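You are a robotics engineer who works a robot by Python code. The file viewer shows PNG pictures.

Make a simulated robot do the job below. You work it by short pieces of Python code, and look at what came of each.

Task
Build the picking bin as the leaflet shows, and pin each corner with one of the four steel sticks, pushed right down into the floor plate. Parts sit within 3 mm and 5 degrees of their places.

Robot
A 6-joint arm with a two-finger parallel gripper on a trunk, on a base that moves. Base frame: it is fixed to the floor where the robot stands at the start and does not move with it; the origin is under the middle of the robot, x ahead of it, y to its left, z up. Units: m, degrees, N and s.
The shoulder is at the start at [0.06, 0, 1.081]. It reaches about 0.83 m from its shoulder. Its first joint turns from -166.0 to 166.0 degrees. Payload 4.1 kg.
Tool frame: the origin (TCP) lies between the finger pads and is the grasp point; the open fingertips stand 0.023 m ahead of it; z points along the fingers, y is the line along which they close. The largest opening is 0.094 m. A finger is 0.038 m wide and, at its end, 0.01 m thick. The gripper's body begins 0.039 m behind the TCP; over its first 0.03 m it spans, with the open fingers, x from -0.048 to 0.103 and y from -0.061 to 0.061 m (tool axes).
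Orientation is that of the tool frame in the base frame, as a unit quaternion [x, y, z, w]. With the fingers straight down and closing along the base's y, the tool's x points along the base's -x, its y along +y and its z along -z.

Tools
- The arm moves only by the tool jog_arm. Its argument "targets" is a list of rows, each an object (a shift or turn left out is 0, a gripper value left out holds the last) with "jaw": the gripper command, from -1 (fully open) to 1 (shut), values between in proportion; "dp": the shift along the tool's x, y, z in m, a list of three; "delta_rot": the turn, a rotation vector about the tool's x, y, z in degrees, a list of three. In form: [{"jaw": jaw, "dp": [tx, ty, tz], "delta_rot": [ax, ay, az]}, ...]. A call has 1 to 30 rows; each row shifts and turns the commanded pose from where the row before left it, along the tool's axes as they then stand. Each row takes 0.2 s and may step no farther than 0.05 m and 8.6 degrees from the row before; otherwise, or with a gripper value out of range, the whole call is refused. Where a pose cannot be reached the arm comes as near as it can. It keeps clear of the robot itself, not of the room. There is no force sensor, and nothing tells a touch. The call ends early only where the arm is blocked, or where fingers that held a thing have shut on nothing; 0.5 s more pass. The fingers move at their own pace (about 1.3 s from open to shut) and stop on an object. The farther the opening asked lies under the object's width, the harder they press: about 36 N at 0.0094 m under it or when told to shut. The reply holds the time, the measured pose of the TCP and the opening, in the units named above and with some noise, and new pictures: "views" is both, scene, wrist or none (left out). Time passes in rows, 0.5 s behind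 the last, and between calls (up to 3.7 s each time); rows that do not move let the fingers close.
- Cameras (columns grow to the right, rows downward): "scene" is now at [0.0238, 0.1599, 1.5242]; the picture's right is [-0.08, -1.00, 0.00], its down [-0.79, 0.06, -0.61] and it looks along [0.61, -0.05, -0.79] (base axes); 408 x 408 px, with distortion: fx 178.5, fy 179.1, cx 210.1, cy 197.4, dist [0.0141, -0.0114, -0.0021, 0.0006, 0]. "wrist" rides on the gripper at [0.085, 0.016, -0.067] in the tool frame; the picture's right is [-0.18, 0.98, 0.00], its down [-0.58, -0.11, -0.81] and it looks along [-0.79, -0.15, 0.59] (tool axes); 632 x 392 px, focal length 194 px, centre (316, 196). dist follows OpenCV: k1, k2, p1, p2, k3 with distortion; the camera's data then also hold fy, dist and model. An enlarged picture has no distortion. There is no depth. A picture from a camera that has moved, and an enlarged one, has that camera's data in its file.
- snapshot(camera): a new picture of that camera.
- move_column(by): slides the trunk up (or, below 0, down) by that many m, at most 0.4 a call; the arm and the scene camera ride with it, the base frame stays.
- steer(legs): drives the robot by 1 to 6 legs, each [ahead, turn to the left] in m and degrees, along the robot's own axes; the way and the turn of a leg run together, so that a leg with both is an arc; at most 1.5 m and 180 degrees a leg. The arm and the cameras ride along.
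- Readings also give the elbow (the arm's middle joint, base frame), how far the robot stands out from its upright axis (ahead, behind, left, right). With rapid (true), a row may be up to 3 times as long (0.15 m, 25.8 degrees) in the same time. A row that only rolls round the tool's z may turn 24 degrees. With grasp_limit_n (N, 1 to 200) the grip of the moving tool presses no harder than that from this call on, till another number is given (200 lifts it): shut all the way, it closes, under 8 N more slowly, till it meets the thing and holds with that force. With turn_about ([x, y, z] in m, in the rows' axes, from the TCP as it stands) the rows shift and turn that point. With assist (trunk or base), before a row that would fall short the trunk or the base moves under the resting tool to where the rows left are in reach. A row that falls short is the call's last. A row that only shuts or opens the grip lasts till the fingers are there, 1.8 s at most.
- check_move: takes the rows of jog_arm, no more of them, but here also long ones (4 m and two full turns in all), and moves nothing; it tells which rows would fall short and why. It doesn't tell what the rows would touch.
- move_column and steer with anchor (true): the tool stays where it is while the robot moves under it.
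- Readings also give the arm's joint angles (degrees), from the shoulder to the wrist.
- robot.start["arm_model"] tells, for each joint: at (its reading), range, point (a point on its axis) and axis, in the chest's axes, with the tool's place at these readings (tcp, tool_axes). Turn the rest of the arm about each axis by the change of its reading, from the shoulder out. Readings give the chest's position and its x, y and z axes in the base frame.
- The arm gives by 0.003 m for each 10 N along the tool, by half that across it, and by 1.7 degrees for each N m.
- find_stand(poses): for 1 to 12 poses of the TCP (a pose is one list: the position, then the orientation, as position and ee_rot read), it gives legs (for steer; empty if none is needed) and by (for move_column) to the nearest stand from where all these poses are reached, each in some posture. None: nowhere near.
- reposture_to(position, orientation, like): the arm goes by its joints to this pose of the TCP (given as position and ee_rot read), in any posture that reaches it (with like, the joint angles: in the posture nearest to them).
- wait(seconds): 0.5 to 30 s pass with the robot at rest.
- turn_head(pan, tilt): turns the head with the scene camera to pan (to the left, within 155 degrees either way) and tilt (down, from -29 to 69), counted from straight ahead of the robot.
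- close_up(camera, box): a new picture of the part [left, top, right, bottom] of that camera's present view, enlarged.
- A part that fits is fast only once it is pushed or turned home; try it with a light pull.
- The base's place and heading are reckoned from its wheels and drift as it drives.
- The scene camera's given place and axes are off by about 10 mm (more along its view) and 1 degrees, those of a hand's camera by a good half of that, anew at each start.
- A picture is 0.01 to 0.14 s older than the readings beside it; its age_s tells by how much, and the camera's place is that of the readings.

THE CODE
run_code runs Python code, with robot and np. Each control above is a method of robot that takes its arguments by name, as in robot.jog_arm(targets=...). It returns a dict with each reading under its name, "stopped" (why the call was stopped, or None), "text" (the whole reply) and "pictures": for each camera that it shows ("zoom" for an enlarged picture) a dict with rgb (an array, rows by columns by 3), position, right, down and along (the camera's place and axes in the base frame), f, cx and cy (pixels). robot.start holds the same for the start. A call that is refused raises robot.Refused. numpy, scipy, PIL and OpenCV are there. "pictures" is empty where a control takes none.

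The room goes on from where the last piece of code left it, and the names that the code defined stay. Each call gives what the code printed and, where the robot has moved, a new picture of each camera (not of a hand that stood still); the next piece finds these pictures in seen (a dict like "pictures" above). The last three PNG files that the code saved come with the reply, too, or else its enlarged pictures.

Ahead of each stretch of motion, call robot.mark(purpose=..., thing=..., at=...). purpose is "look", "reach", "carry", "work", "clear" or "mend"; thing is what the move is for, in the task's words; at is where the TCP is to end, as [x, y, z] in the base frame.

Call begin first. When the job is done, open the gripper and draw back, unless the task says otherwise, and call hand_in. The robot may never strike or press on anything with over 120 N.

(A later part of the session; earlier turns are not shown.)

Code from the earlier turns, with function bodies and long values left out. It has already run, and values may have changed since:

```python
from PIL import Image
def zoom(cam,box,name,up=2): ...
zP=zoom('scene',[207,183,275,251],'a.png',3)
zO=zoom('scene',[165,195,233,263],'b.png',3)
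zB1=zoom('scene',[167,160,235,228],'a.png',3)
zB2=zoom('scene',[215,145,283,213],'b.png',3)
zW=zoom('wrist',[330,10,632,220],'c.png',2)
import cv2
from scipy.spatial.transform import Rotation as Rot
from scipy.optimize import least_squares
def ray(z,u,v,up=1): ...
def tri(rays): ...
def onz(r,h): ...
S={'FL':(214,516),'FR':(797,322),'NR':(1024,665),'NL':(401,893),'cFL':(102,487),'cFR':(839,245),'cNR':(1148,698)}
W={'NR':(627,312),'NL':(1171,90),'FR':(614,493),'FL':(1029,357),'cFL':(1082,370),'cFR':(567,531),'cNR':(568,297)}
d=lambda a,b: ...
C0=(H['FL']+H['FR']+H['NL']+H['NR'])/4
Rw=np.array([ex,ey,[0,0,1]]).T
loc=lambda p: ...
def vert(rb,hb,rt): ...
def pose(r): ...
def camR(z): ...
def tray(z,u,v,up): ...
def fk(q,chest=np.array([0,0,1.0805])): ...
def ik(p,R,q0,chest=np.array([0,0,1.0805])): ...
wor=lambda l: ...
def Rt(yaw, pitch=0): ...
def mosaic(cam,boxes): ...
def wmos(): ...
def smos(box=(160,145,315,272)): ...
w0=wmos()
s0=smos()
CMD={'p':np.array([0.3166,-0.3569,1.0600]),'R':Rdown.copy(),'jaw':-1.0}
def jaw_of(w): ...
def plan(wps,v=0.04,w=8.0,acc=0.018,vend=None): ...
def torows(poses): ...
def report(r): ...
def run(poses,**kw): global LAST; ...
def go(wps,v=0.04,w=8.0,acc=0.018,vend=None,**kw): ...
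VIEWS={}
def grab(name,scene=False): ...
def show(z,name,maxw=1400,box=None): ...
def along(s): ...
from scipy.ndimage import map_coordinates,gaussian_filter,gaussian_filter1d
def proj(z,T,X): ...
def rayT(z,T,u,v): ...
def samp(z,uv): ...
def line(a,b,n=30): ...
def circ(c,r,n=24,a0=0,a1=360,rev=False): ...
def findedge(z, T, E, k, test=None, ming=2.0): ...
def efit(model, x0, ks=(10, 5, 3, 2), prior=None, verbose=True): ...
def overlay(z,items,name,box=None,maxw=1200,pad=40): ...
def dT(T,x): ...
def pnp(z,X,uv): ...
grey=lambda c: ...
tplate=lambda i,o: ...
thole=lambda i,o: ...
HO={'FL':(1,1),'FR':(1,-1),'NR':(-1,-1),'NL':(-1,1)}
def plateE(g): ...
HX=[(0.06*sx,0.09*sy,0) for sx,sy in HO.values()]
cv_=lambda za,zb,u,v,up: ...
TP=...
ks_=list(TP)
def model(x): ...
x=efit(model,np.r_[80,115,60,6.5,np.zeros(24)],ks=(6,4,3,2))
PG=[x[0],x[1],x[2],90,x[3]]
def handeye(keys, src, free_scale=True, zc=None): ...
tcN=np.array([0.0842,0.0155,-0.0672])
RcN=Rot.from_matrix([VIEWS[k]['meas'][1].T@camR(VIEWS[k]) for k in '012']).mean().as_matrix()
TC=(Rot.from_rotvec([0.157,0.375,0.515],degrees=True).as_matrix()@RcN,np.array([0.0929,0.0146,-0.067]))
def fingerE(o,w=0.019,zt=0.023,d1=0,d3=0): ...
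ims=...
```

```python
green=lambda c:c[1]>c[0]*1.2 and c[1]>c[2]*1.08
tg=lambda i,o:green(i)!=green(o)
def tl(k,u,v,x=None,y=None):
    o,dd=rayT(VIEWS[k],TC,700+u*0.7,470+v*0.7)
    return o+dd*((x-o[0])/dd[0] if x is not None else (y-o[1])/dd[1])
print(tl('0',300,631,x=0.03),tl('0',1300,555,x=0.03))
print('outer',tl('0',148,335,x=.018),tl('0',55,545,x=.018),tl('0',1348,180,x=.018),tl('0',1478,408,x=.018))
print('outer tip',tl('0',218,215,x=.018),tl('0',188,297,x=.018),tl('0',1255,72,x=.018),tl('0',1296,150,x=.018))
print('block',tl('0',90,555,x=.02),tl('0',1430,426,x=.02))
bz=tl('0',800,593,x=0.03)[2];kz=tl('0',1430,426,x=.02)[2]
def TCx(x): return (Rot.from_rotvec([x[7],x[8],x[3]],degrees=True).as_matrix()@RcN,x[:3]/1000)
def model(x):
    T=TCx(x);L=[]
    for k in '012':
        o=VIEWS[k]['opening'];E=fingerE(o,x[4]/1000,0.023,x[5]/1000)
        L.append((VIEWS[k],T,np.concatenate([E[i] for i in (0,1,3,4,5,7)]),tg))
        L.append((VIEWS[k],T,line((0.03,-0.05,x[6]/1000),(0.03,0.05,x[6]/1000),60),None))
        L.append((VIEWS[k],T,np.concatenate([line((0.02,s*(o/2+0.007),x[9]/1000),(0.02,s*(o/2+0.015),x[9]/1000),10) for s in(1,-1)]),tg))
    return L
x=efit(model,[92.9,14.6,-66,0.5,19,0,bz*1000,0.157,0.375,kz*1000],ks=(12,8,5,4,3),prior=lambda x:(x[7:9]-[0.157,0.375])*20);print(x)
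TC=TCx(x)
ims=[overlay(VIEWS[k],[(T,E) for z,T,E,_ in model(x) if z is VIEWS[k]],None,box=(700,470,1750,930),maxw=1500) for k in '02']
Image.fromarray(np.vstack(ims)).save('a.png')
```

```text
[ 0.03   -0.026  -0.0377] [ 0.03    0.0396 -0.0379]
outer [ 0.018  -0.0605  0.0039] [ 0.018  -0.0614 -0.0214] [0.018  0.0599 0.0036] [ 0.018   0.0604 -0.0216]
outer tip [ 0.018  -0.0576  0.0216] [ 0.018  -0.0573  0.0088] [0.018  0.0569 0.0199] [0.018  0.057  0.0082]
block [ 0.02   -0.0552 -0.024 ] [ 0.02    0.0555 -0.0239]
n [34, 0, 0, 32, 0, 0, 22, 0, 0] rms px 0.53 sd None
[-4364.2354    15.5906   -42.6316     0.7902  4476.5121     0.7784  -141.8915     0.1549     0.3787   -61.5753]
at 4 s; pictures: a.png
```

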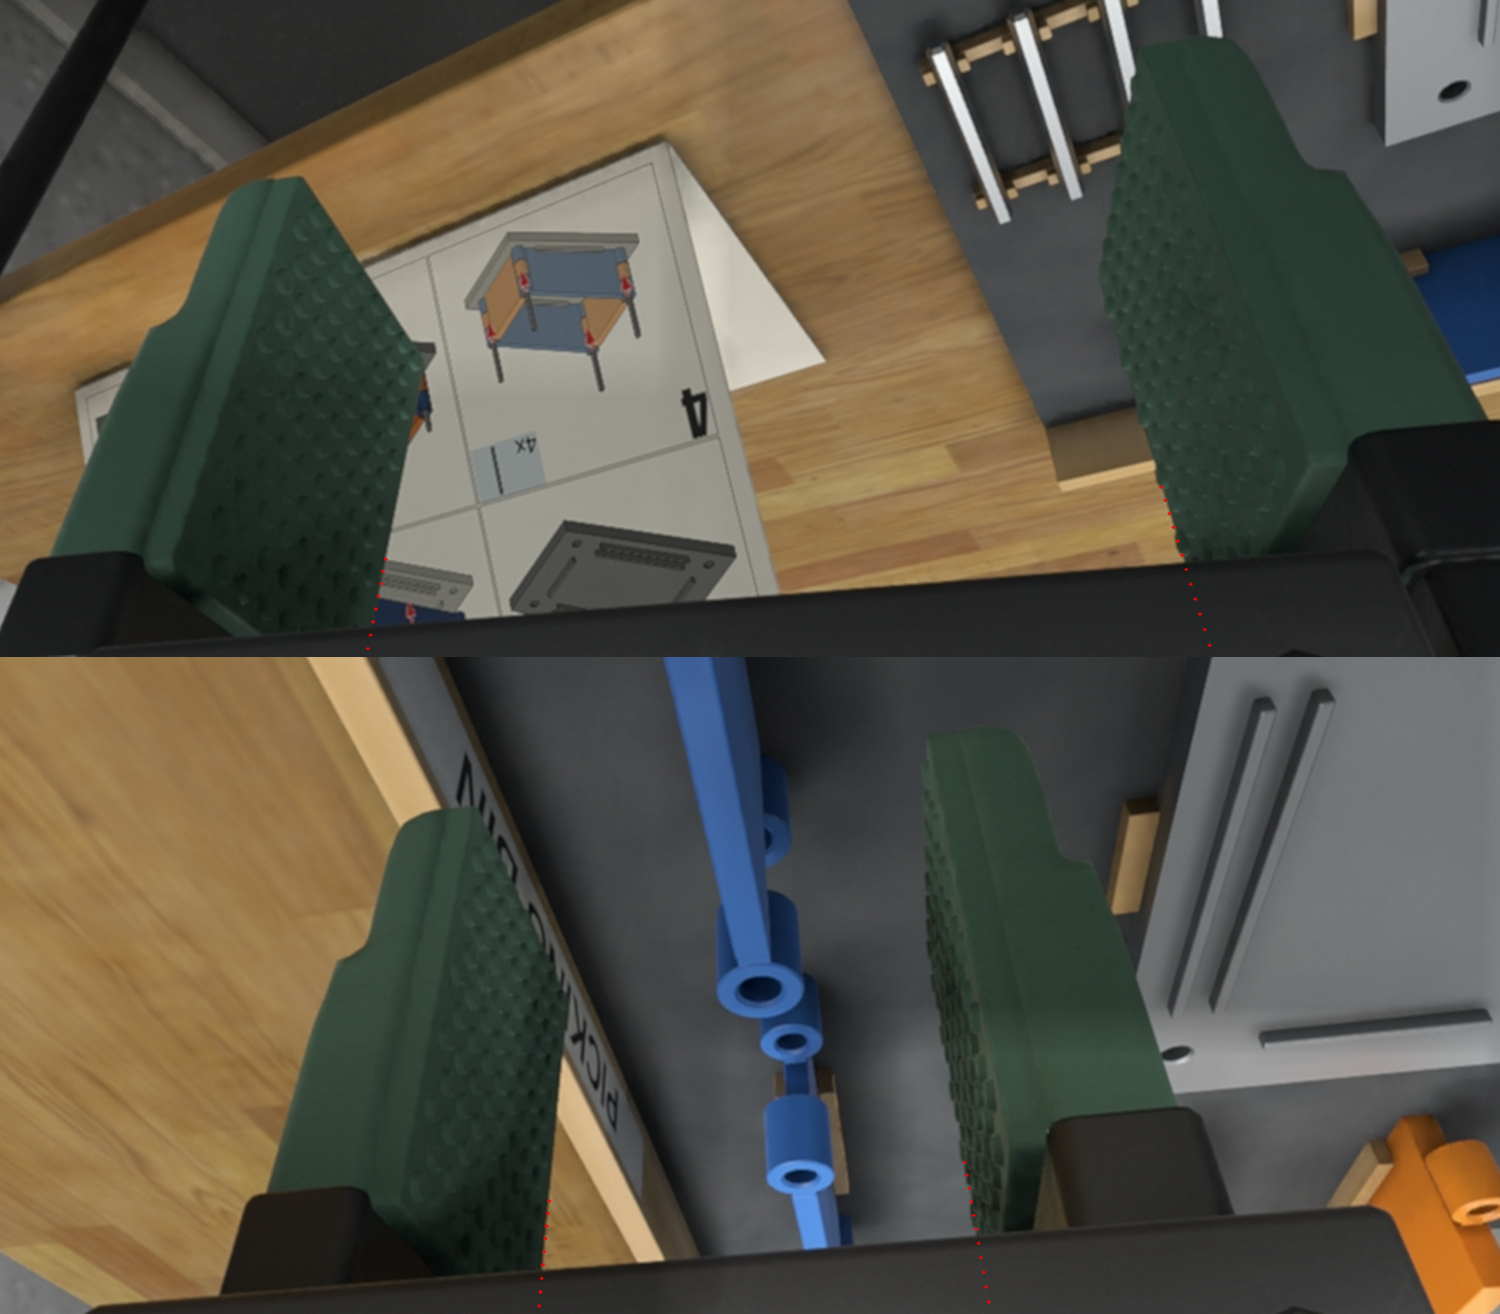

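```python
def model(x):
    T=TCx(x);L=[];w=x[4]/1000
    for k in '012':
        o=VIEWS[k]['opening'];E=fingerE(o,w,0.023,x[5]/1000)
        L.append((VIEWS[k],T,np.concatenate([E[i] for i in (0,3,4,7)]),tg))
        L.append((VIEWS[k],T,line((0.03,-0.05,x[6]/1000),(0.03,0.05,x[6]/1000),60),lambda i,o:abs(i.mean()-o.mean())>20))
        L.append((VIEWS[k],T,np.concatenate([line((w,s*(o/2+x[9]/1000),0.002),(w,s*(o/2+x[10]/1000),-0.02),20) for s in(1,-1)]+[line((w,s*(o/2+x[11]/1000),0.019),(w,s*(o/2+x[11]/1000),0.009),10) for s in(1,-1)]+[line((-w,s*(o/2+x[12]/1000),0.019),(-w,s*(o/2+x[13]/1000),-0.012),20) for s in(1,-1)]),tg))
    return L
x00=np.array([92.9,14.6,-66,0.5,19,0,-37,0.157,0.375,13.2,13.9,10,0,0.3]);sg=np.array([3,3,3,1,0.2,1,3,0.05,0.05,2,2,2,1,1])
x=efit(model,x00,ks=(14,8,5,4,3),prior=lambda x:(x-x00)/sg);print(x)
TC=TCx(x)
ims=[overlay(VIEWS[k],[(T,E) for z,T,E,_ in model(x) if z is VIEWS[k]],None,box=(700,470,1750,930),maxw=1300) for k in '0']
Image.fromarray(np.vstack(ims)).save('a.png')
```

```text
n [50, 31, 87, 48, 34, 75, 49, 37, 60] rms px 0.6 sd [0.1  0.09 0.11 0.03 0.06 0.04 0.08 0.02 0.03 0.06 0.06 0.05 0.06 0.06]
[ 93.6405  14.9108 -70.6511   0.4937  18.6659   0.6704 -41.1191   0.1632   0.3807  13.442   14.1855  10.519    0.6789   0.7693]
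at 4 s; pictures: a.png
```

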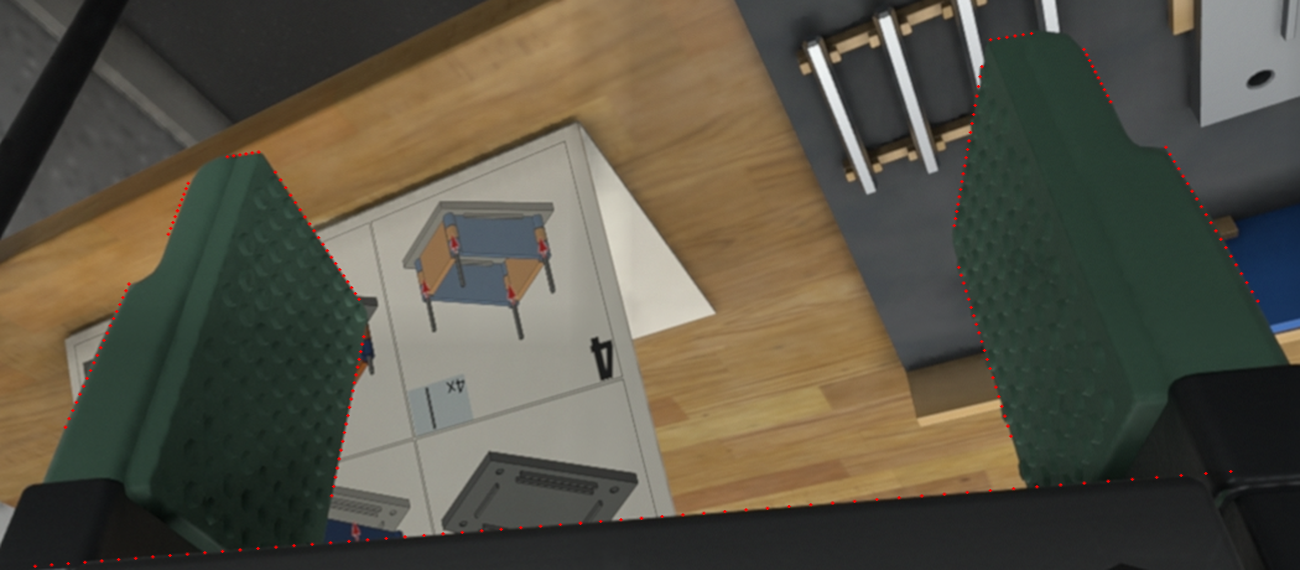

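```python
TC=(TC[0],np.array([0.0933,0.0149,-0.0705]))
def toolP(T):  # tool pose in the plate frame from a wrist-camera pose
    R=T[0]@TC[0].T;return T[1]-R@TC[1],R
def fitframe(keys):
    def f(x):
        Rp=Rot.from_euler('z',x[3],degrees=True).as_matrix();o=[]
        for k in keys:
            p,R=toolP(TP[k]);pm,Rm=VIEWS[k]['meas']
            o+=list(Rp.T@(x[:3]+(Rp@p-pm)*1000))+list(Rot.from_matrix(R@Rm.T@Rp).as_rotvec(degrees=True)*3)
        return np.array(o)
    s=least_squares(f,[472,-17,775,16.7]);print(s.x,'\n',s.fun.reshape(-1,6).round(2));return s.x
x=fitframe('012')
C0=x[:3]/1000;Rw=Rot.from_euler('z',x[3],degrees=True).as_matrix()
blue=lambda c:c[2]>c[0]*1.35 and c[2]>45
orange=lambda c:c[0]>c[2]*1.9 and c[0]>c[1]*1.33
tbo=lambda i,o:blue(i) and i[2]>110 and (not blue(o) or i[2]>o[2])
too=lambda i,o:orange(i) and i[0]>150 and (not orange(o) or i[0]>o[0])
def place(E,c,yaw):
    return E@Rot.from_euler('z',yaw,degrees=True).as_matrix().T+np.array(c)
def blueE(ro=0.0098,t=0.008):
    return np.concatenate([circ((0,0.09,0),ro,30,-60,240),circ((0,-0.09,0),ro,30,120,420),line((t/2,-0.078,0),(t/2,0.078,0),40),line((-t/2,0.078,0),(-t/2,-0.078,0),40)])
def orangeE(ro=0.0098,t=0.012,hl=0.048,dz=0.024):
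    c=[(t/2,hl,0),(-t/2,hl,0),(-t/2,-hl,0),(t/2,-hl,0)]
    return np.concatenate([circ((0,0.06,-dz),ro,30,-40,220),circ((0,-0.06,-dz),ro,30,140,400)]+[line(c[i],c[(i+1)%4],30 if i%2 else 10) for i in range(4)])
def T3(*obs): 
    p,e=tri([rayT(VIEWS[k],TP[k],u,v) for k,u,v in obs]);return (p*1000).round(1),(np.array(e)*1000).round(1)
print('B2 L top',T3(('s0',*cv_(zB2,s0,330,590,3)),('1',857*1.5,533*1.5),('2',821*1.5,467*1.5)))
print('B2 L low',T3(('s0',*cv_(zB2,s0,314,705,3)),('1',853*1.5,487*1.5)))
print('B1 R top',T3(('s0',*cv_(zB1,s0,908,405,3)),('1',938*1.5,553*1.5),('2',840*1.5,555*1.5)))
print('O1 R kn',T3(('s0',*cv_(zO,s0,739,342,3)),('1',1151*1.5,485*1.5),('2',1159*1.5,571*1.5)))
print('O2 R kn',T3(('s0',*cv_(zO,s0,887,674,3)),('1',1292*1.5,408*1.5)))
print('O2 corner',T3(('s0',*cv_(zO,s0,449,805,3)),('1',1402*1.5,476*1.5)))
print('plate bottom',T3(('1',1013*1.5,134*1.5),('2',1480*1.5,133*1.5)))
```

```text
[471.617  -17.7934 775.7828  16.6736] 
 [[ 0.13 -0.24 -0.31  0.39  0.09 -0.2 ]
 [ 0.16  0.09 -0.15  0.03 -0.11 -0.29]
 [-0.29  0.15  0.46  0.15 -0.25 -0.17]]
B2 L top (array([190.3, -44.9,  58.4]), array([0.4, 0.3, 0.4]))
B2 L low (array([190.1, -45.1,   8.6]), array([0.4, 0.4]))
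B1 R top (array([190.2,  44.6,  57.9]), array([1. , 1.5, 0.7]))
O1 R kn (array([ 15.4, 133.6,  57.5]), array([37. , 22.2, 44.2]))
O2 R kn (array([-50.3, 159.6,  34.2]), array([0.4, 0.4]))
O2 corner (array([-55.4, 268.4,  59.4]), array([0.1, 0.1]))
plate bottom (array([ -80.2, -114.1,  -13.1]), array([0.4, 0.4]))
at 4 s; pictures: none, as the robot has not moved
```

```python
def wallfit(keys,x0,kind,ks=(6,4,3,2)):
    x0=np.array(x0,float)
    def model(x):
        E=place(blueE(x[4]/1000,x[5]/1000) if kind=='b' else orangeE(*(x[4:]/1000)),x[:3]/1000,x[3])
        return [(VIEWS[k],TP[k],E,tbo if kind=='b' else too) for k in keys]
    x=efit(model,x0,ks=ks,prior=lambda x:(x-x0)*0.1);print(x.round(2));return x,model(x)
xB2,m=wallfit(['s0','1','2'],[190,-135,58.4,0,9.8,8],'b')
ims=[overlay(z,[(T,E)],None,maxw=700,pad=25) for z,T,E,_ in m]
xB1,m=wallfit(['s0','0','1','2'],[190,135,58.4,0,9.8,8],'b')
xO1,m=wallfit(['s0','1'],[50,220,58.4,0,9.8,12,48,24],'o')
xO2,m=wallfit(['s0','1','2'],[-50,220,58.4,0,9.8,12,48,24],'o')
ims+=[overlay(z,[(T,E)],None,maxw=700,pad=45) for z,T,E,_ in m[:2]]
def tile(ims,name,nc=2):
    w=max(i.shape[1] for i in ims);rows=[]
    for j in range(0,len(ims),nc):
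        rr=ims[j:j+nc];h=max(i.shape[0] for i in rr);row=np.zeros((h,w*nc,3),np.uint8)
        for n,i in enumerate(rr): row[:i.shape[0],n*w:n*w+i.shape[1]]=i
        rows.append(row)
    Image.fromarray(np.vstack(rows)).save(name)
tile([ims[i] for i in (0,1,3,4)],'a.png')
```

```text
n [140, 100, 110] rms px 0.24 sd [0.01 0.03 0.02 0.01 0.02 0.01]
[ 190.04 -134.99   59.49   -0.      9.97    7.69]
n [140, 99, 40, 50] rms px 0.26 sd [0.03 0.03 0.02 0.02 0.02 0.04]
[190.35 135.21  59.22  -0.18   9.96   7.88]
n [140, 125] rms px 0.25 sd [0.03 0.03 0.04 0.02 0.02 0.04 0.04 0.04]
[ 50.29 220.1   59.23  -0.07   9.95  11.74  48.48  24.52]
n [139, 121, 57] rms px 0.28 sd [0.01 0.03 0.03 0.02 0.02 0.03 0.05 0.04]
[-49.8  219.97  59.45  -0.09   9.94  11.67  48.55  24.73]
at 4 s; pictures: a.png
```

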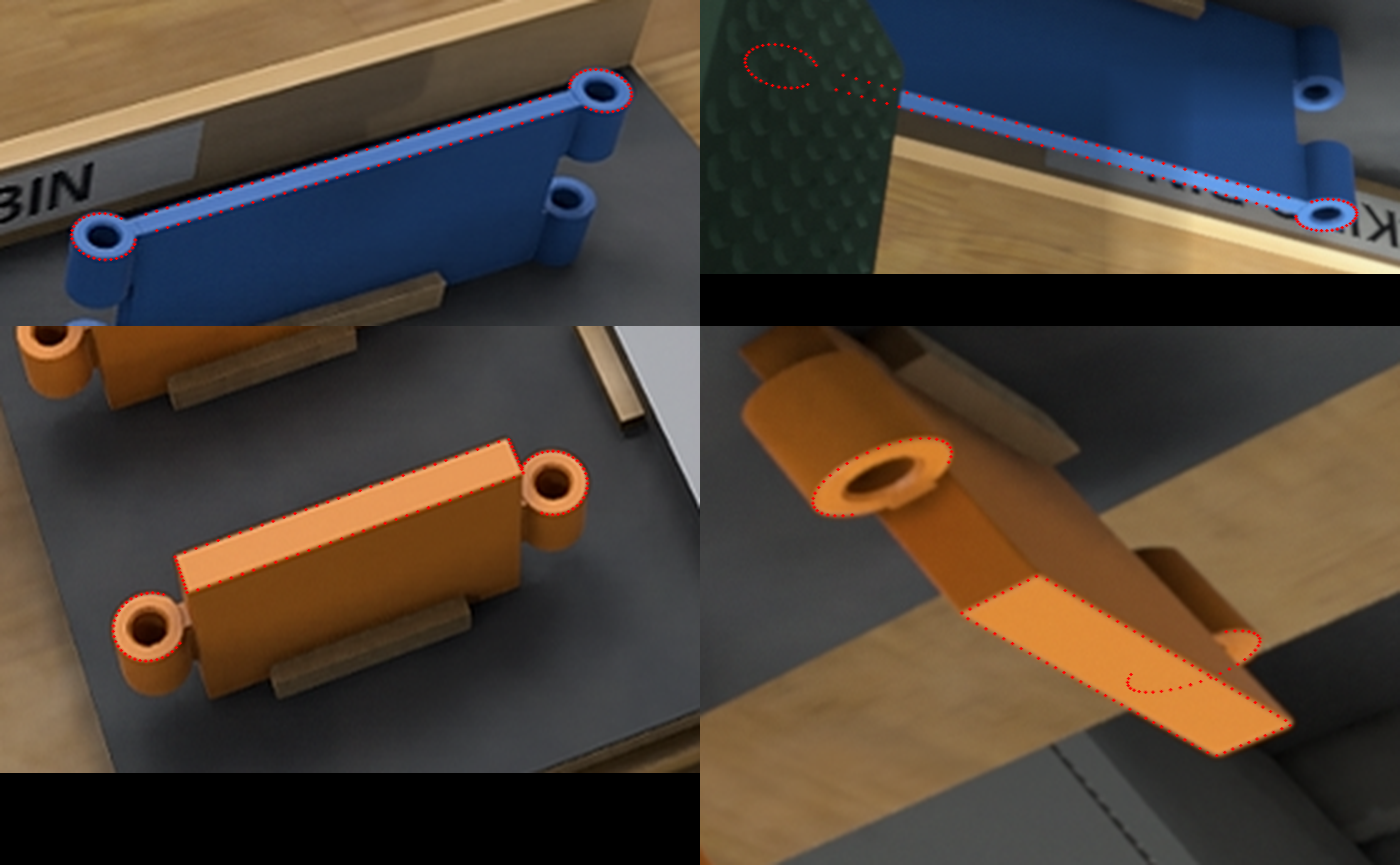

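```python
def fit1(keys,fn,x0,test=None,ks=(5,3,2)):
    x0=np.atleast_1d(np.array(x0,float))
    return efit(lambda x:[(VIEWS[k],TP[k],fn(*(x/1000)),test) for k in keys],x0,ks=ks,prior=lambda x:(x-x0)*0.05).round(2)
tb=lambda i,o:blue(i)!=blue(o);to=lambda i,o:orange(i)!=orange(o)
print('blue bottom',fit1(['s0','1'],lambda z:np.concatenate([line((0.186,-0.1,z),(0.186,-0.06,z)),line((0.186,-0.21,z),(0.186,-0.175,z))]),-13))
print('orange bottom',fit1(['s0'],lambda z:np.concatenate([line((-0.0558,0.172,z),(-0.0558,0.188,z)),line((-0.0558,0.255,z),(-0.0558,0.268,z))]),-13))
print('blue low top',fit1(['s0','1'],lambda z:circ((0.19,-0.045,z),0.01,30,-60,240),9,tbo))
print('blue up bottom',fit1(['s0'],lambda z:np.concatenate([circ((0.19,y,z),0.01,15,100,200) for y in(-0.045,0.045,0.225)]),37,tb))
print('blue low bottom',fit1(['s0'],lambda z:np.concatenate([circ((0.19,y,z),0.01,15,100,200) for y in(-0.045,0.045,0.225)]),-13))
print('orange kn bottom',fit1(['s0'],lambda z:np.concatenate([circ((x_,y,z),0.01,15,130,220) for y in(0.16,0.28) for x_ in (-0.0498,0.0502)]),11,to))
print('hole chamfer r',fit1(['1'],lambda r:circ((-0.0499,0.16,0.0347),r),6,None,(2,1.5)))
def crop(z,box,w=700):
    s=w/max(box[2]-box[0],box[3]-box[1]);return np.array(Image.fromarray(z['rgb']).crop(box).resize((round((box[2]-box[0])*s),round((box[3]-box[1])*s)),Image.LANCZOS))
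Image.fromarray(crop(VIEWS['1'],(920,0,1400,480),1200)).save('a.png')
tile([crop(VIEWS['2'],(1780,0,1980,100),700),crop(VIEWS['2'],(1180,660,1290,760),600)],'b.png')
```

```text
n [60, 55] rms px 0.2 sd [0.02]
blue bottom [-13.59]
n [60] rms px 0.07 sd [0.02]
orange bottom [-13.42]
n [22, 24] rms px 0.28 sd [0.06]
blue low top [9.47]
n [31] rms px 0.09 sd [0.03]
blue up bottom [36.72]
n [45] rms px 0.21 sd [0.06]
blue low bottom [-13.39]
n [60] rms px 0.13 sd [0.03]
orange kn bottom [11.14]
n [17] rms px 0.39 sd [0.08]
hole chamfer r [5.22]
at 4 s; pictures: a.png, b.png
```

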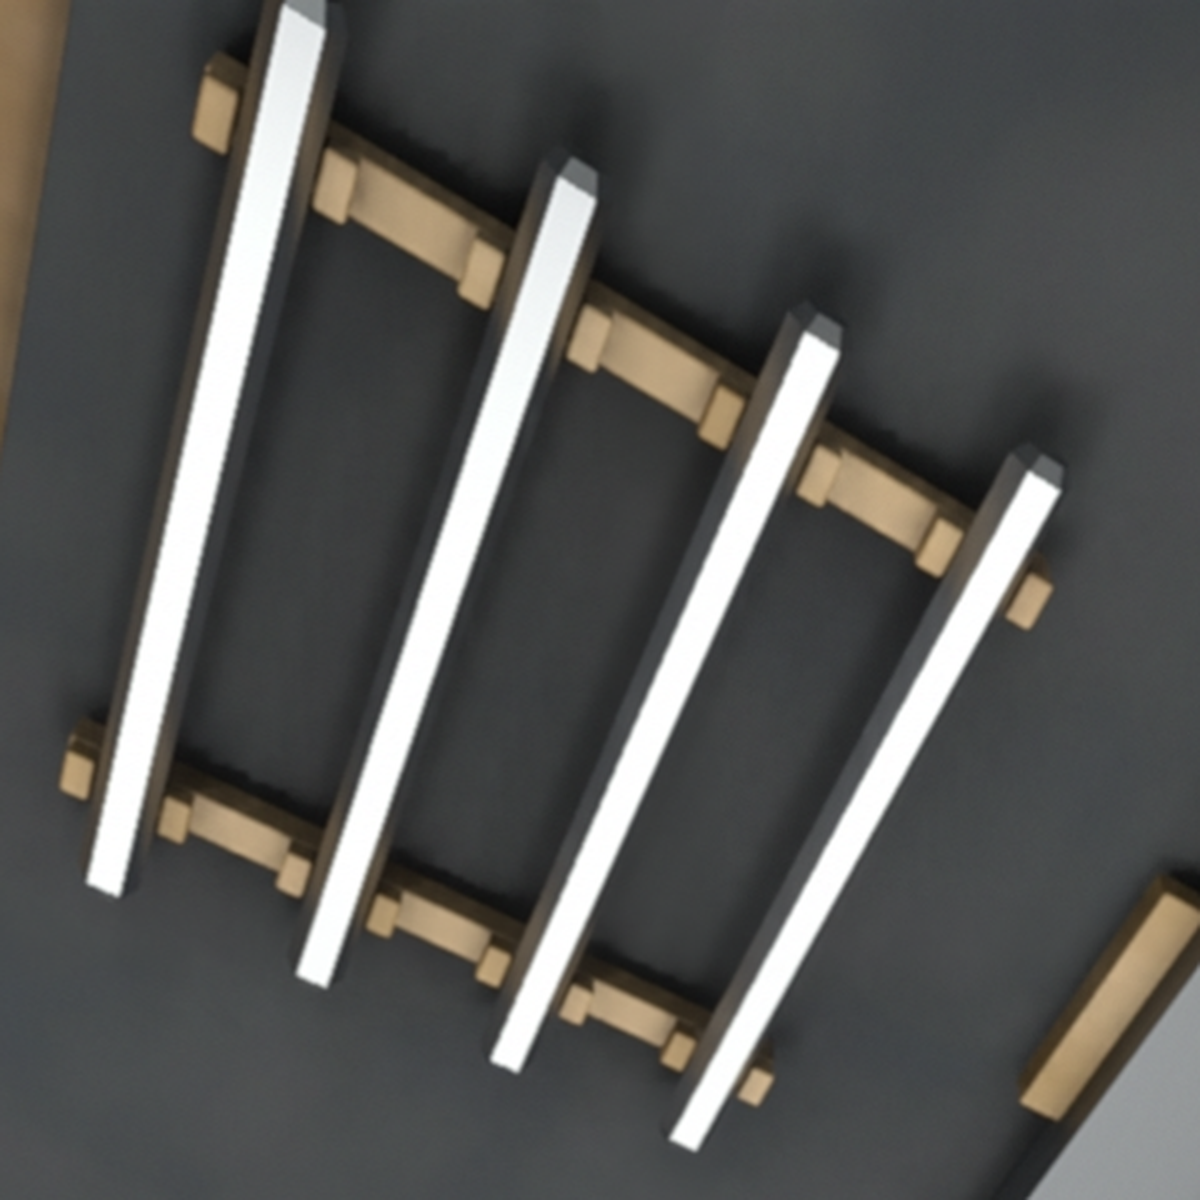

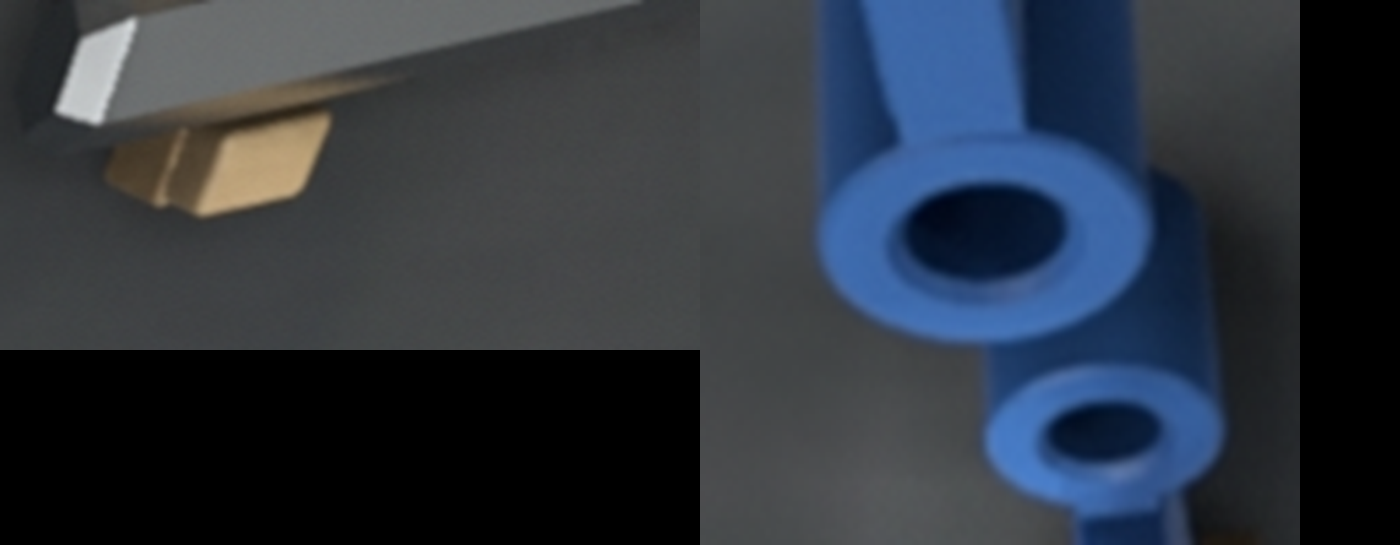

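```python
PG=[80.09,115.14,59.97,90,5.85]
LM={'B2':(place(blueE(0.00997,0.0077),xB2[:3]/1000,0),tbo),'B1':(place(blueE(0.00997,0.0077),(0.1901,0.135,0.0594),0),tbo),
    'O1':(place(orangeE(0.00995,0.0117,0.0485,0.0247),(0.0502,0.22,0.0594),0),too),'O2':(place(orangeE(0.00995,0.0117,0.0485,0.0247),(-0.0498,0.22,0.0594),0),too)}
def camfromtool(p,R): return (Rw.T@R@TC[0],loc(p+R@TC[1]))
def locate(k,extra=(),ks=(10,5,3,2)):
    z=VIEWS[k];T0=camfromtool(*z['meas'])
    Es=plateE(PG)+[LM[e] for e in extra]
    x=efit(lambda x:[(z,dT(T0,x),E,te) for E,te in Es],np.zeros(6),ks=ks,prior=lambda x:x*np.array([.5,.5,.5,2,2,2]))
    TP[k]=dT(T0,x);p,R=toolP(TP[k])
    print('view',k,'tool',(p*1000).round(2))
    for s in('cmd','meas'): print('  -',s,((p-loc(z[s][0]))*1000).round(2),Rot.from_matrix(R@(Rw.T@z[s][1]).T).as_rotvec(degrees=True).round(2))
    z['off']=(p-loc(z['cmd'][0]),R@(Rw.T@z['cmd'][1]).T)
    return p,R
for k in '012': locate(k,['B2','B1','O2'])
off=VIEWS['2']['off'][0]
tgt=np.array([0.190,-0.135,0.050])
r=go([dict(p=wor(tgt+[0,0,0.05]-off),R=Rt(90),jaw=jaw_of(0.04),blend=0.02),dict(p=wor(tgt-off),jaw=jaw_of(0.03))],v=0.025,acc=0.012)
z=grab('3');locate('3',['B2']);show(z,'a.png',1200)
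```

```text
n [152, 82, 52, 98, 0] rms px 0.24 sd [0.06 0.08 0.11 0.01 0.01 0.01]
view 0 tool [-246.05 -280.23  284.1 ]
  - cmd [-0.25  0.15 -0.12] [-0.05  0.03 -0.11]
  - meas [-0.48  0.11  0.18] [ 0.06 -0.01 -0.11]
n [146, 84, 100, 40, 121] rms px 0.24 sd [0.06 0.03 0.07 0.01 0.01 0.  ]
view 1 tool [ -30.08 -210.52  212.71]
  - cmd [ 0.1  -0.66 -0.51] [-0.27 -0.03 -0.1 ]
  - meas [0.25 0.14 0.29] [-0.05  0.01 -0.11]
n [154, 85, 110, 49, 57] rms px 0.23 sd [0.02 0.02 0.03 0.   0.   0.  ]
view 2 tool [ 184.44 -138.37  140.93]
  - cmd [-0.99  0.98 -1.28] [-0.09  0.11  0.06]
  - meas [-0.26  0.16  0.42] [ 0.04 -0.07 -0.06]
t 6.1 stop None | loc [ 0.1907 -0.1364  0.0518] err mm [-0.3 -0.5  0.5] deg [-0.18 -0.14 -0.  ] open 0.0313 q [8.4, 80.3, 0.0, 31.9, -0.1, 67.6, -115.1] chest [-0.0001, 0.0007, 1.0795]
n [106, 47, 37] rms px 0.3 sd [0.02 0.02 0.04 0.01 0.01 0.01]
view 3 tool [ 190.48 -136.71   51.44]
  - cmd [-0.51 -0.72  0.16] [-0.18 -0.19  0.01]
  - meas [-0.17 -0.26 -0.37] [ 0.01 -0.05  0.01]
at 6 s; pictures: scene, wrist, a.png
```

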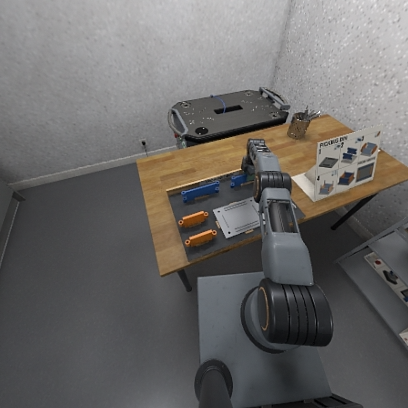

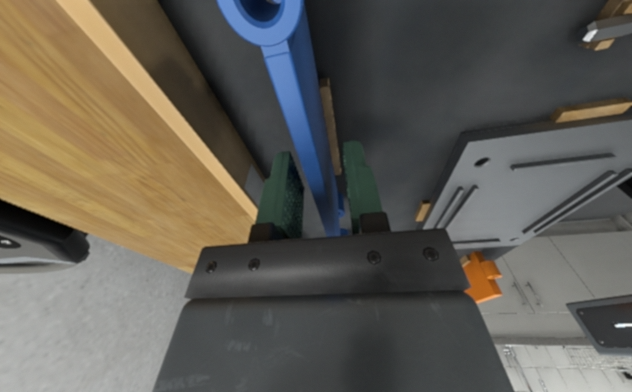

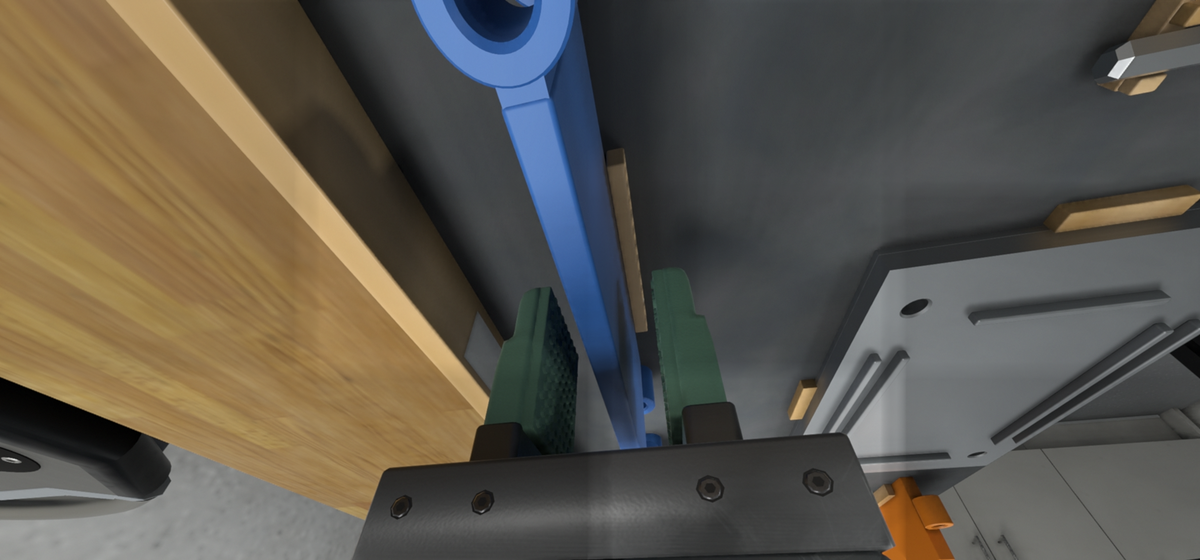

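```python
def grip(j,**kw): return run([(CMD['p'],CMD['R'],j)],**kw)
def mark(purpose,thing,l): robot.mark(purpose=purpose,thing=thing,at=[round(float(x),4) for x in wor(l)])
r=grip(1.0)
assert 0.003<r['opening']<0.01
fin=np.array([-0.060,-0.0017,0.0514+0.0135])
mark('carry','first blue wall',fin)
l0=loc(CMD['p'])
r=go([dict(p=wor(l0+[0,0,0.05]),blend=0.025,v=0.02),dict(p=wor(fin+[0,0,0.04]),blend=0.03),dict(p=wor(fin+[0,0,0.010]),v=0.02)],acc=0.012)
z=grab('4',scene=True);locate('4',['B1','O1','O2']);show(z,'a.png',1200);show(VIEWS['s4'],'b.png',928)
```

```text
t 7.0 stop None | loc [ 0.1907 -0.1364  0.0516] err mm [-0.3 -0.5  0.3] deg [-0.18 -0.14 -0.  ] open 0.0076 q [8.4, 80.3, 0.0, 32.0, -0.1, 67.6, -115.1] chest [-0.0001, 0.0007, 1.0795]
t 10.0 stop None | loc [-0.0611 -0.0021  0.0747] err mm [-1.1 -0.4 -0.2] deg [-0.27  0.37 -0.  ] open 0.0076 q [5.9, 32.2, 0.0, 125.8, -0.4, 22.2, -112.2] chest [0.0, 0.0007, 1.0795]
n [82, 44, 101, 0, 0] rms px 0.26 sd [0.03 0.05 0.03 0.01 0.01 0.01]
view 4 tool [-60.09  -1.82  74.46]
  - cmd [-0.09 -0.12 -0.44] [-0.14  0.22 -0.16]
  - meas [ 0.99  0.25 -0.25] [ 0.13 -0.15 -0.16]
at 10 s; pictures: scene, wrist, a.png, b.png
```

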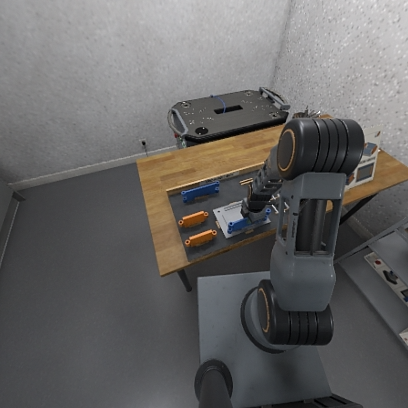

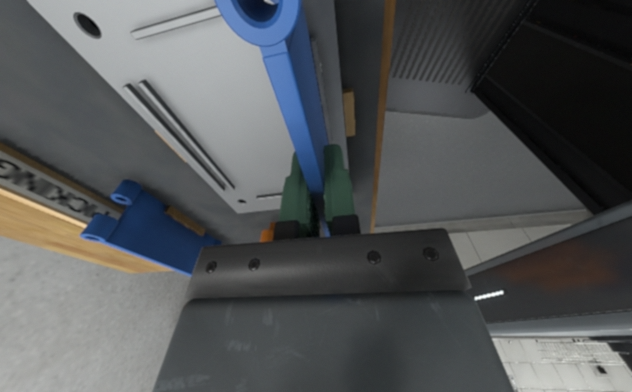

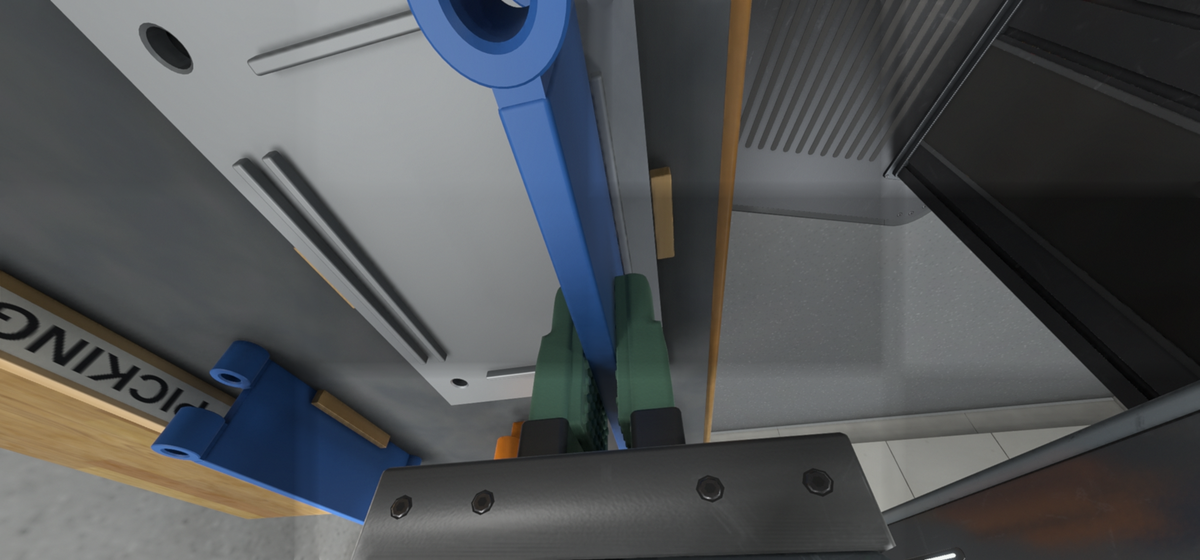

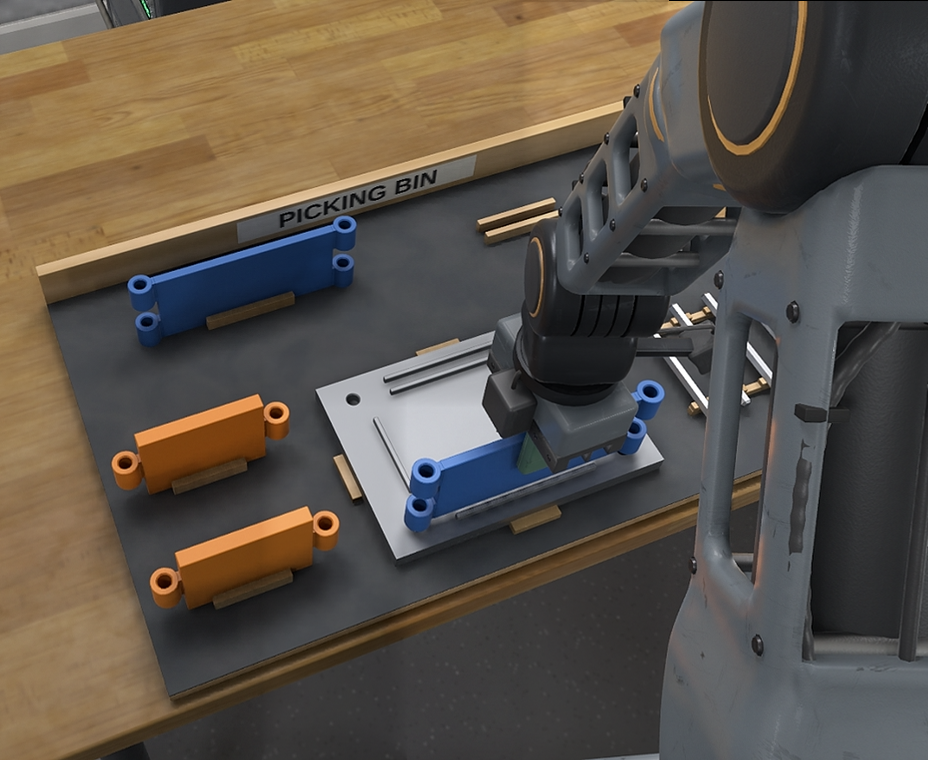

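```python
def slocate(k,extra=()):
    z=VIEWS[k];T0=(TP['s0'][0],TP['s0'][1]+Rw.T@(z['position']-s0['position']))
    Es=plateE(PG)+[LM[e] for e in extra]
    x=efit(lambda x:[(z,dT(T0,x),E,te) for E,te in Es],np.zeros(6),ks=(3,2),prior=lambda x:x*np.array([5,5,5,20,20,20]),verbose=False)
    TP[k]=dT(T0,x);print('scene',k,x.round(3))
def cyl_edges(c,z0,z1,cam,r=0.00997,inner=False):
    a=np.degrees(np.arctan2(cam[1]-c[1],cam[0]-c[0]));dist=np.hypot(cam[0]-c[0],cam[1]-c[1]);L=[]
    if dist>r*1.5:
        b=np.degrees(np.arccos(r/dist));L.append(circ((c[0],c[1],z0),r,14,a-b,a+b))
        for s in(1,-1):
            q=np.array(c[:2])+r*np.array([np.cos(np.radians(a+s*b)),np.sin(np.radians(a+s*b))]);L.append(line((*q,z0),(*q,z1),8))
    return L
def wall_model(kind,keys,x,yaw0):
    R=Rot.from_rotvec(x[3:6],degrees=True).as_matrix()@Rot.from_euler('z',yaw0,degrees=True).as_matrix();c=x[:3]/1000;out=[]
    for k in keys:
        cam=R.T@(TP[k][1]-c);sx=1 if cam[0]>0 else -1
        cam0=Rot.from_euler('z',-yaw0,degrees=True).as_matrix()@(TP[k][1]-WC0)
        sx=1 if cam0[0]>0 else -1
        if kind=='b':
            top=np.concatenate([blueE(0.00997,0.0078)+[0,0,0.073]]+[circ((0,s*0.09,0.023),0.00997,20,s*90-150,s*90+150) for s in(1,-1) if k[0]=='s'])
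            sil=sum([cyl_edges((0,s*0.09),z0,z0+0.023,cam0) for s in(1,-1) for z0 in(0,0.05)],[])+[line((sx*0.004,-0.078,0),(sx*0.004,-0.062,0),6),line((sx*0.004,0.062,0),(sx*0.004,0.078,0),6)]
            if WC0[2]>0.005: sil.append(line((sx*0.004,-0.06,0),(sx*0.004,0.06,0),30))
            L=[(top,tbo),(np.concatenate(sil),tb)]
        else:
            top=orangeE(0.00995,0.0118,0.0485,0.0247)+[0,0,0.073]
            sil=sum([cyl_edges((0,s*0.06),0.0246,0.0483,cam0) for s in(1,-1)],[])+[line((sx*0.006,-0.048,0),(sx*0.006,0.048,0),30)]
            L=[(top,too),(np.concatenate(sil),to)]
        out+=[(VIEWS[k],TP[k],E@R.T+c,te) for E,te in L]
    return out
def wallpose(kind,keys,c0,yaw0=0,ks=(10,5,3,2),pri=(.2,.2,.2,1,1,1)):
    global WC0
    x0=np.r_[c0,0,0,0].astype(float);WC0=x0[:3]/1000
    x=efit(lambda x:wall_model(kind,keys,x,yaw0),x0,ks=ks,prior=lambda x:(x-x0)*pri);print('WALL',kind,x.round(2));return x
def wallshow(kind,keys,x,yaw0,name,w=700):
    tile([overlay(VIEWS[k],[(T,E) for z,T,E,_ in wall_model(kind,[k],x,yaw0)],None,maxw=w,pad=20) for k in keys],name)
slocate('s4',['B1','O1','O2'])
xw=wallpose('b',['4','s4'],[-60,0,9.6]);wallshow('b',['4','s4'],xw,0,'a.png')
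```

```text
scene s4 [ 0.031 -0.025 -0.047 -0.017  0.008 -0.02 ]
n [24, 10, 114, 106] rms px 0.28 sd [0.02 0.05 0.07 0.04 0.01 0.02]
WALL b [-60.49  -0.24   9.62   0.09   0.48  -0.04]
at 10 s; pictures: a.png
```

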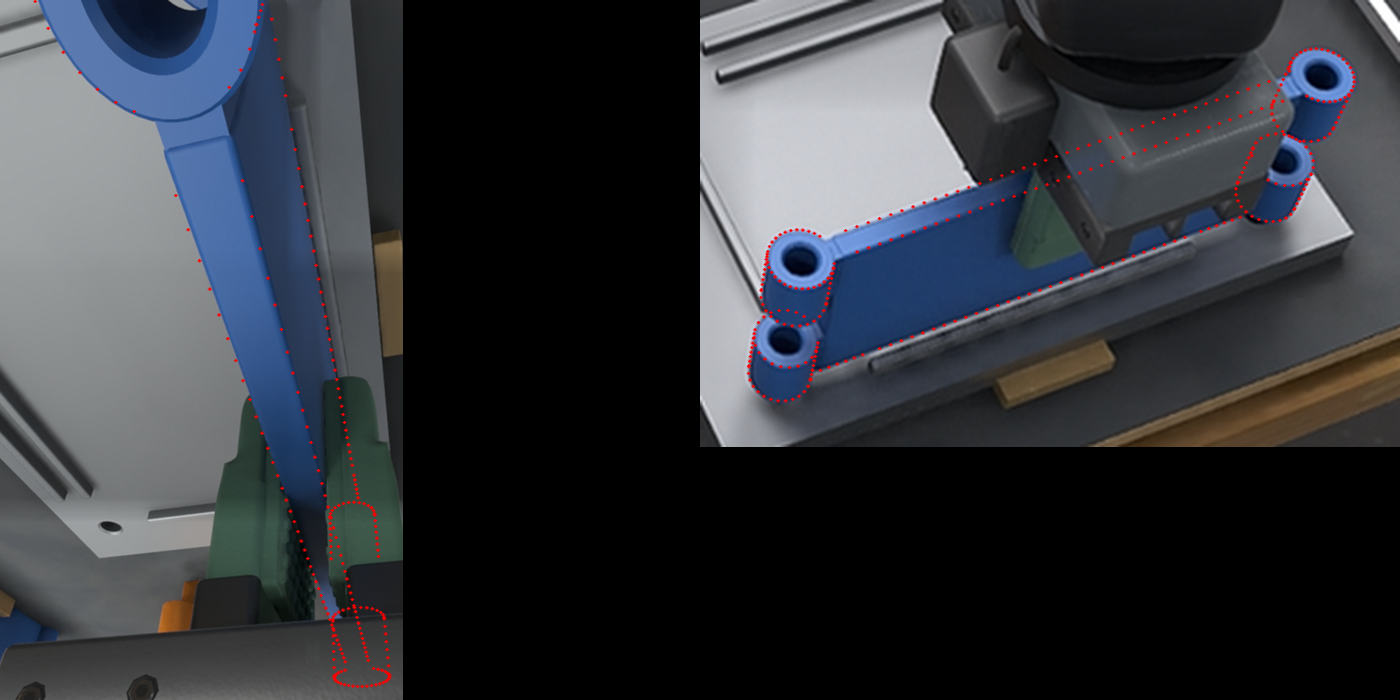

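```python
def corr(xw,target,rot=(1,1,1)):
    """commanded pose that takes the held part from its measured pose xw (mm,deg) to target (mm), upright"""
    dR=Rot.from_rotvec(-np.array(xw[3:6])*rot,degrees=True).as_matrix()
    l=loc(CMD['p']);l2=np.array(target)/1000+dR@(l-np.array(xw[:3])/1000)
    return dict(p=wor(l2),R=Rw@dR@Rw.T@CMD['R'])
a=corr(xw,(-60,0,5.5),(0.7,0.7,0.7));b=corr(xw,(-60,0,-0.3),(0.7,0.7,0.7))
r=go([a,b],v=0.004,acc=0.004)
z=grab('5',scene=True);locate('5',['B1']);slocate('s5',['B1','O1','O2'])
xw=wallpose('b',['5','s5'],[-60,0,0.3]);wallshow('b',['5','s5'],xw,0,'a.png')
```

```text
t 11.2 stop None | loc [-0.0605 -0.0021  0.0657] err mm [-0.6 -0.8  0.7] deg [-0.08 -0.06 -0.03] open 0.0076 q [5.8, 33.6, 0.0, 125.8, -0.3, 20.3, -112.3] chest [-0.0001, 0.0008, 1.0795]
n [84, 45, 101] rms px 0.29 sd [0.03 0.05 0.03 0.01 0.01 0.01]
view 5 tool [-59.85  -1.21  65.5 ]
  - cmd [0.03 0.17 0.52] [-0.23  0.07 -0.14]
  - meas [ 0.62  0.93 -0.22] [-0.15  0.13 -0.11]
scene s5 [ 0.042 -0.04  -0.054 -0.01   0.011 -0.021]
n [32, 3, 117, 73] rms px 0.33 sd [0.04 0.06 0.09 0.05 0.02 0.02]
WALL b [-59.72   0.27   0.58  -0.03  -0.04  -0.  ]
at 11 s; pictures: scene, wrist, a.png
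```

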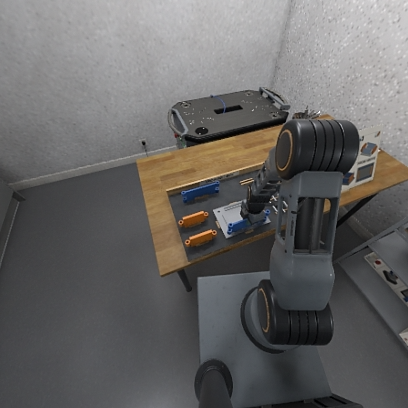

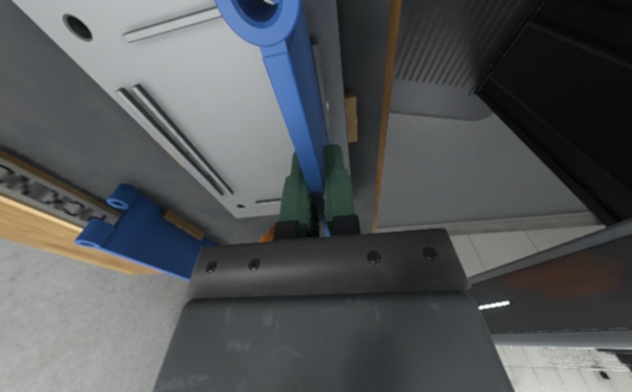

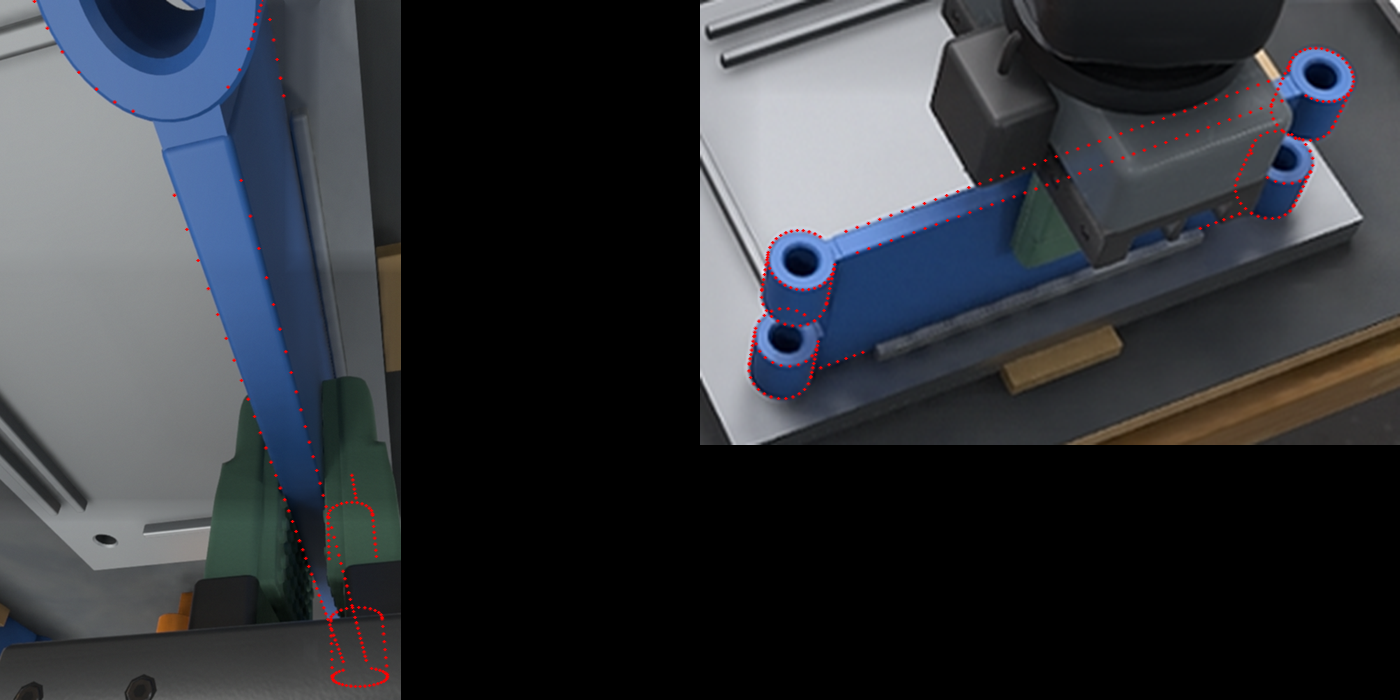

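```python
r=go([dict(p=wor(loc(CMD['p'])+[-0.0002,-0.0002,-0.0013]))],v=0.002,acc=0.004)
z=grab('6',scene=True);locate('6',['B1']);slocate('s6',['B1','O1','O2'])
xw=wallpose('b',['6','s6'],[-60,0,0.1])
```

```text
t 11.5 stop None | loc [-0.0605 -0.0022  0.0657] err mm [-0.4 -0.7  2. ] deg [-0.08 -0.06 -0.03] open 0.0076 q [5.8, 33.7, 0.0, 125.8, -0.3, 20.3, -112.2] chest [-0.0003, 0.0007, 1.0796]
n [85, 45, 101] rms px 0.28 sd [0.03 0.05 0.03 0.01 0.01 0.01]
view 6 tool [-59.85  -1.4   65.51]
  - cmd [0.24 0.18 1.83] [-0.23  0.1  -0.22]
  - meas [ 0.66  0.84 -0.21] [-0.15  0.16 -0.19]
scene s6 [ 0.051 -0.031 -0.039  0.     0.007 -0.017]
n [32, 3, 116, 72] rms px 0.33 sd [0.04 0.06 0.09 0.05 0.02 0.02]
WALL b [-59.77   0.07   0.58  -0.04  -0.01  -0.1 ]
at 12 s; pictures: scene, wrist, 141_zoom.png, 142_zoom.png, 143_zoom.png
```

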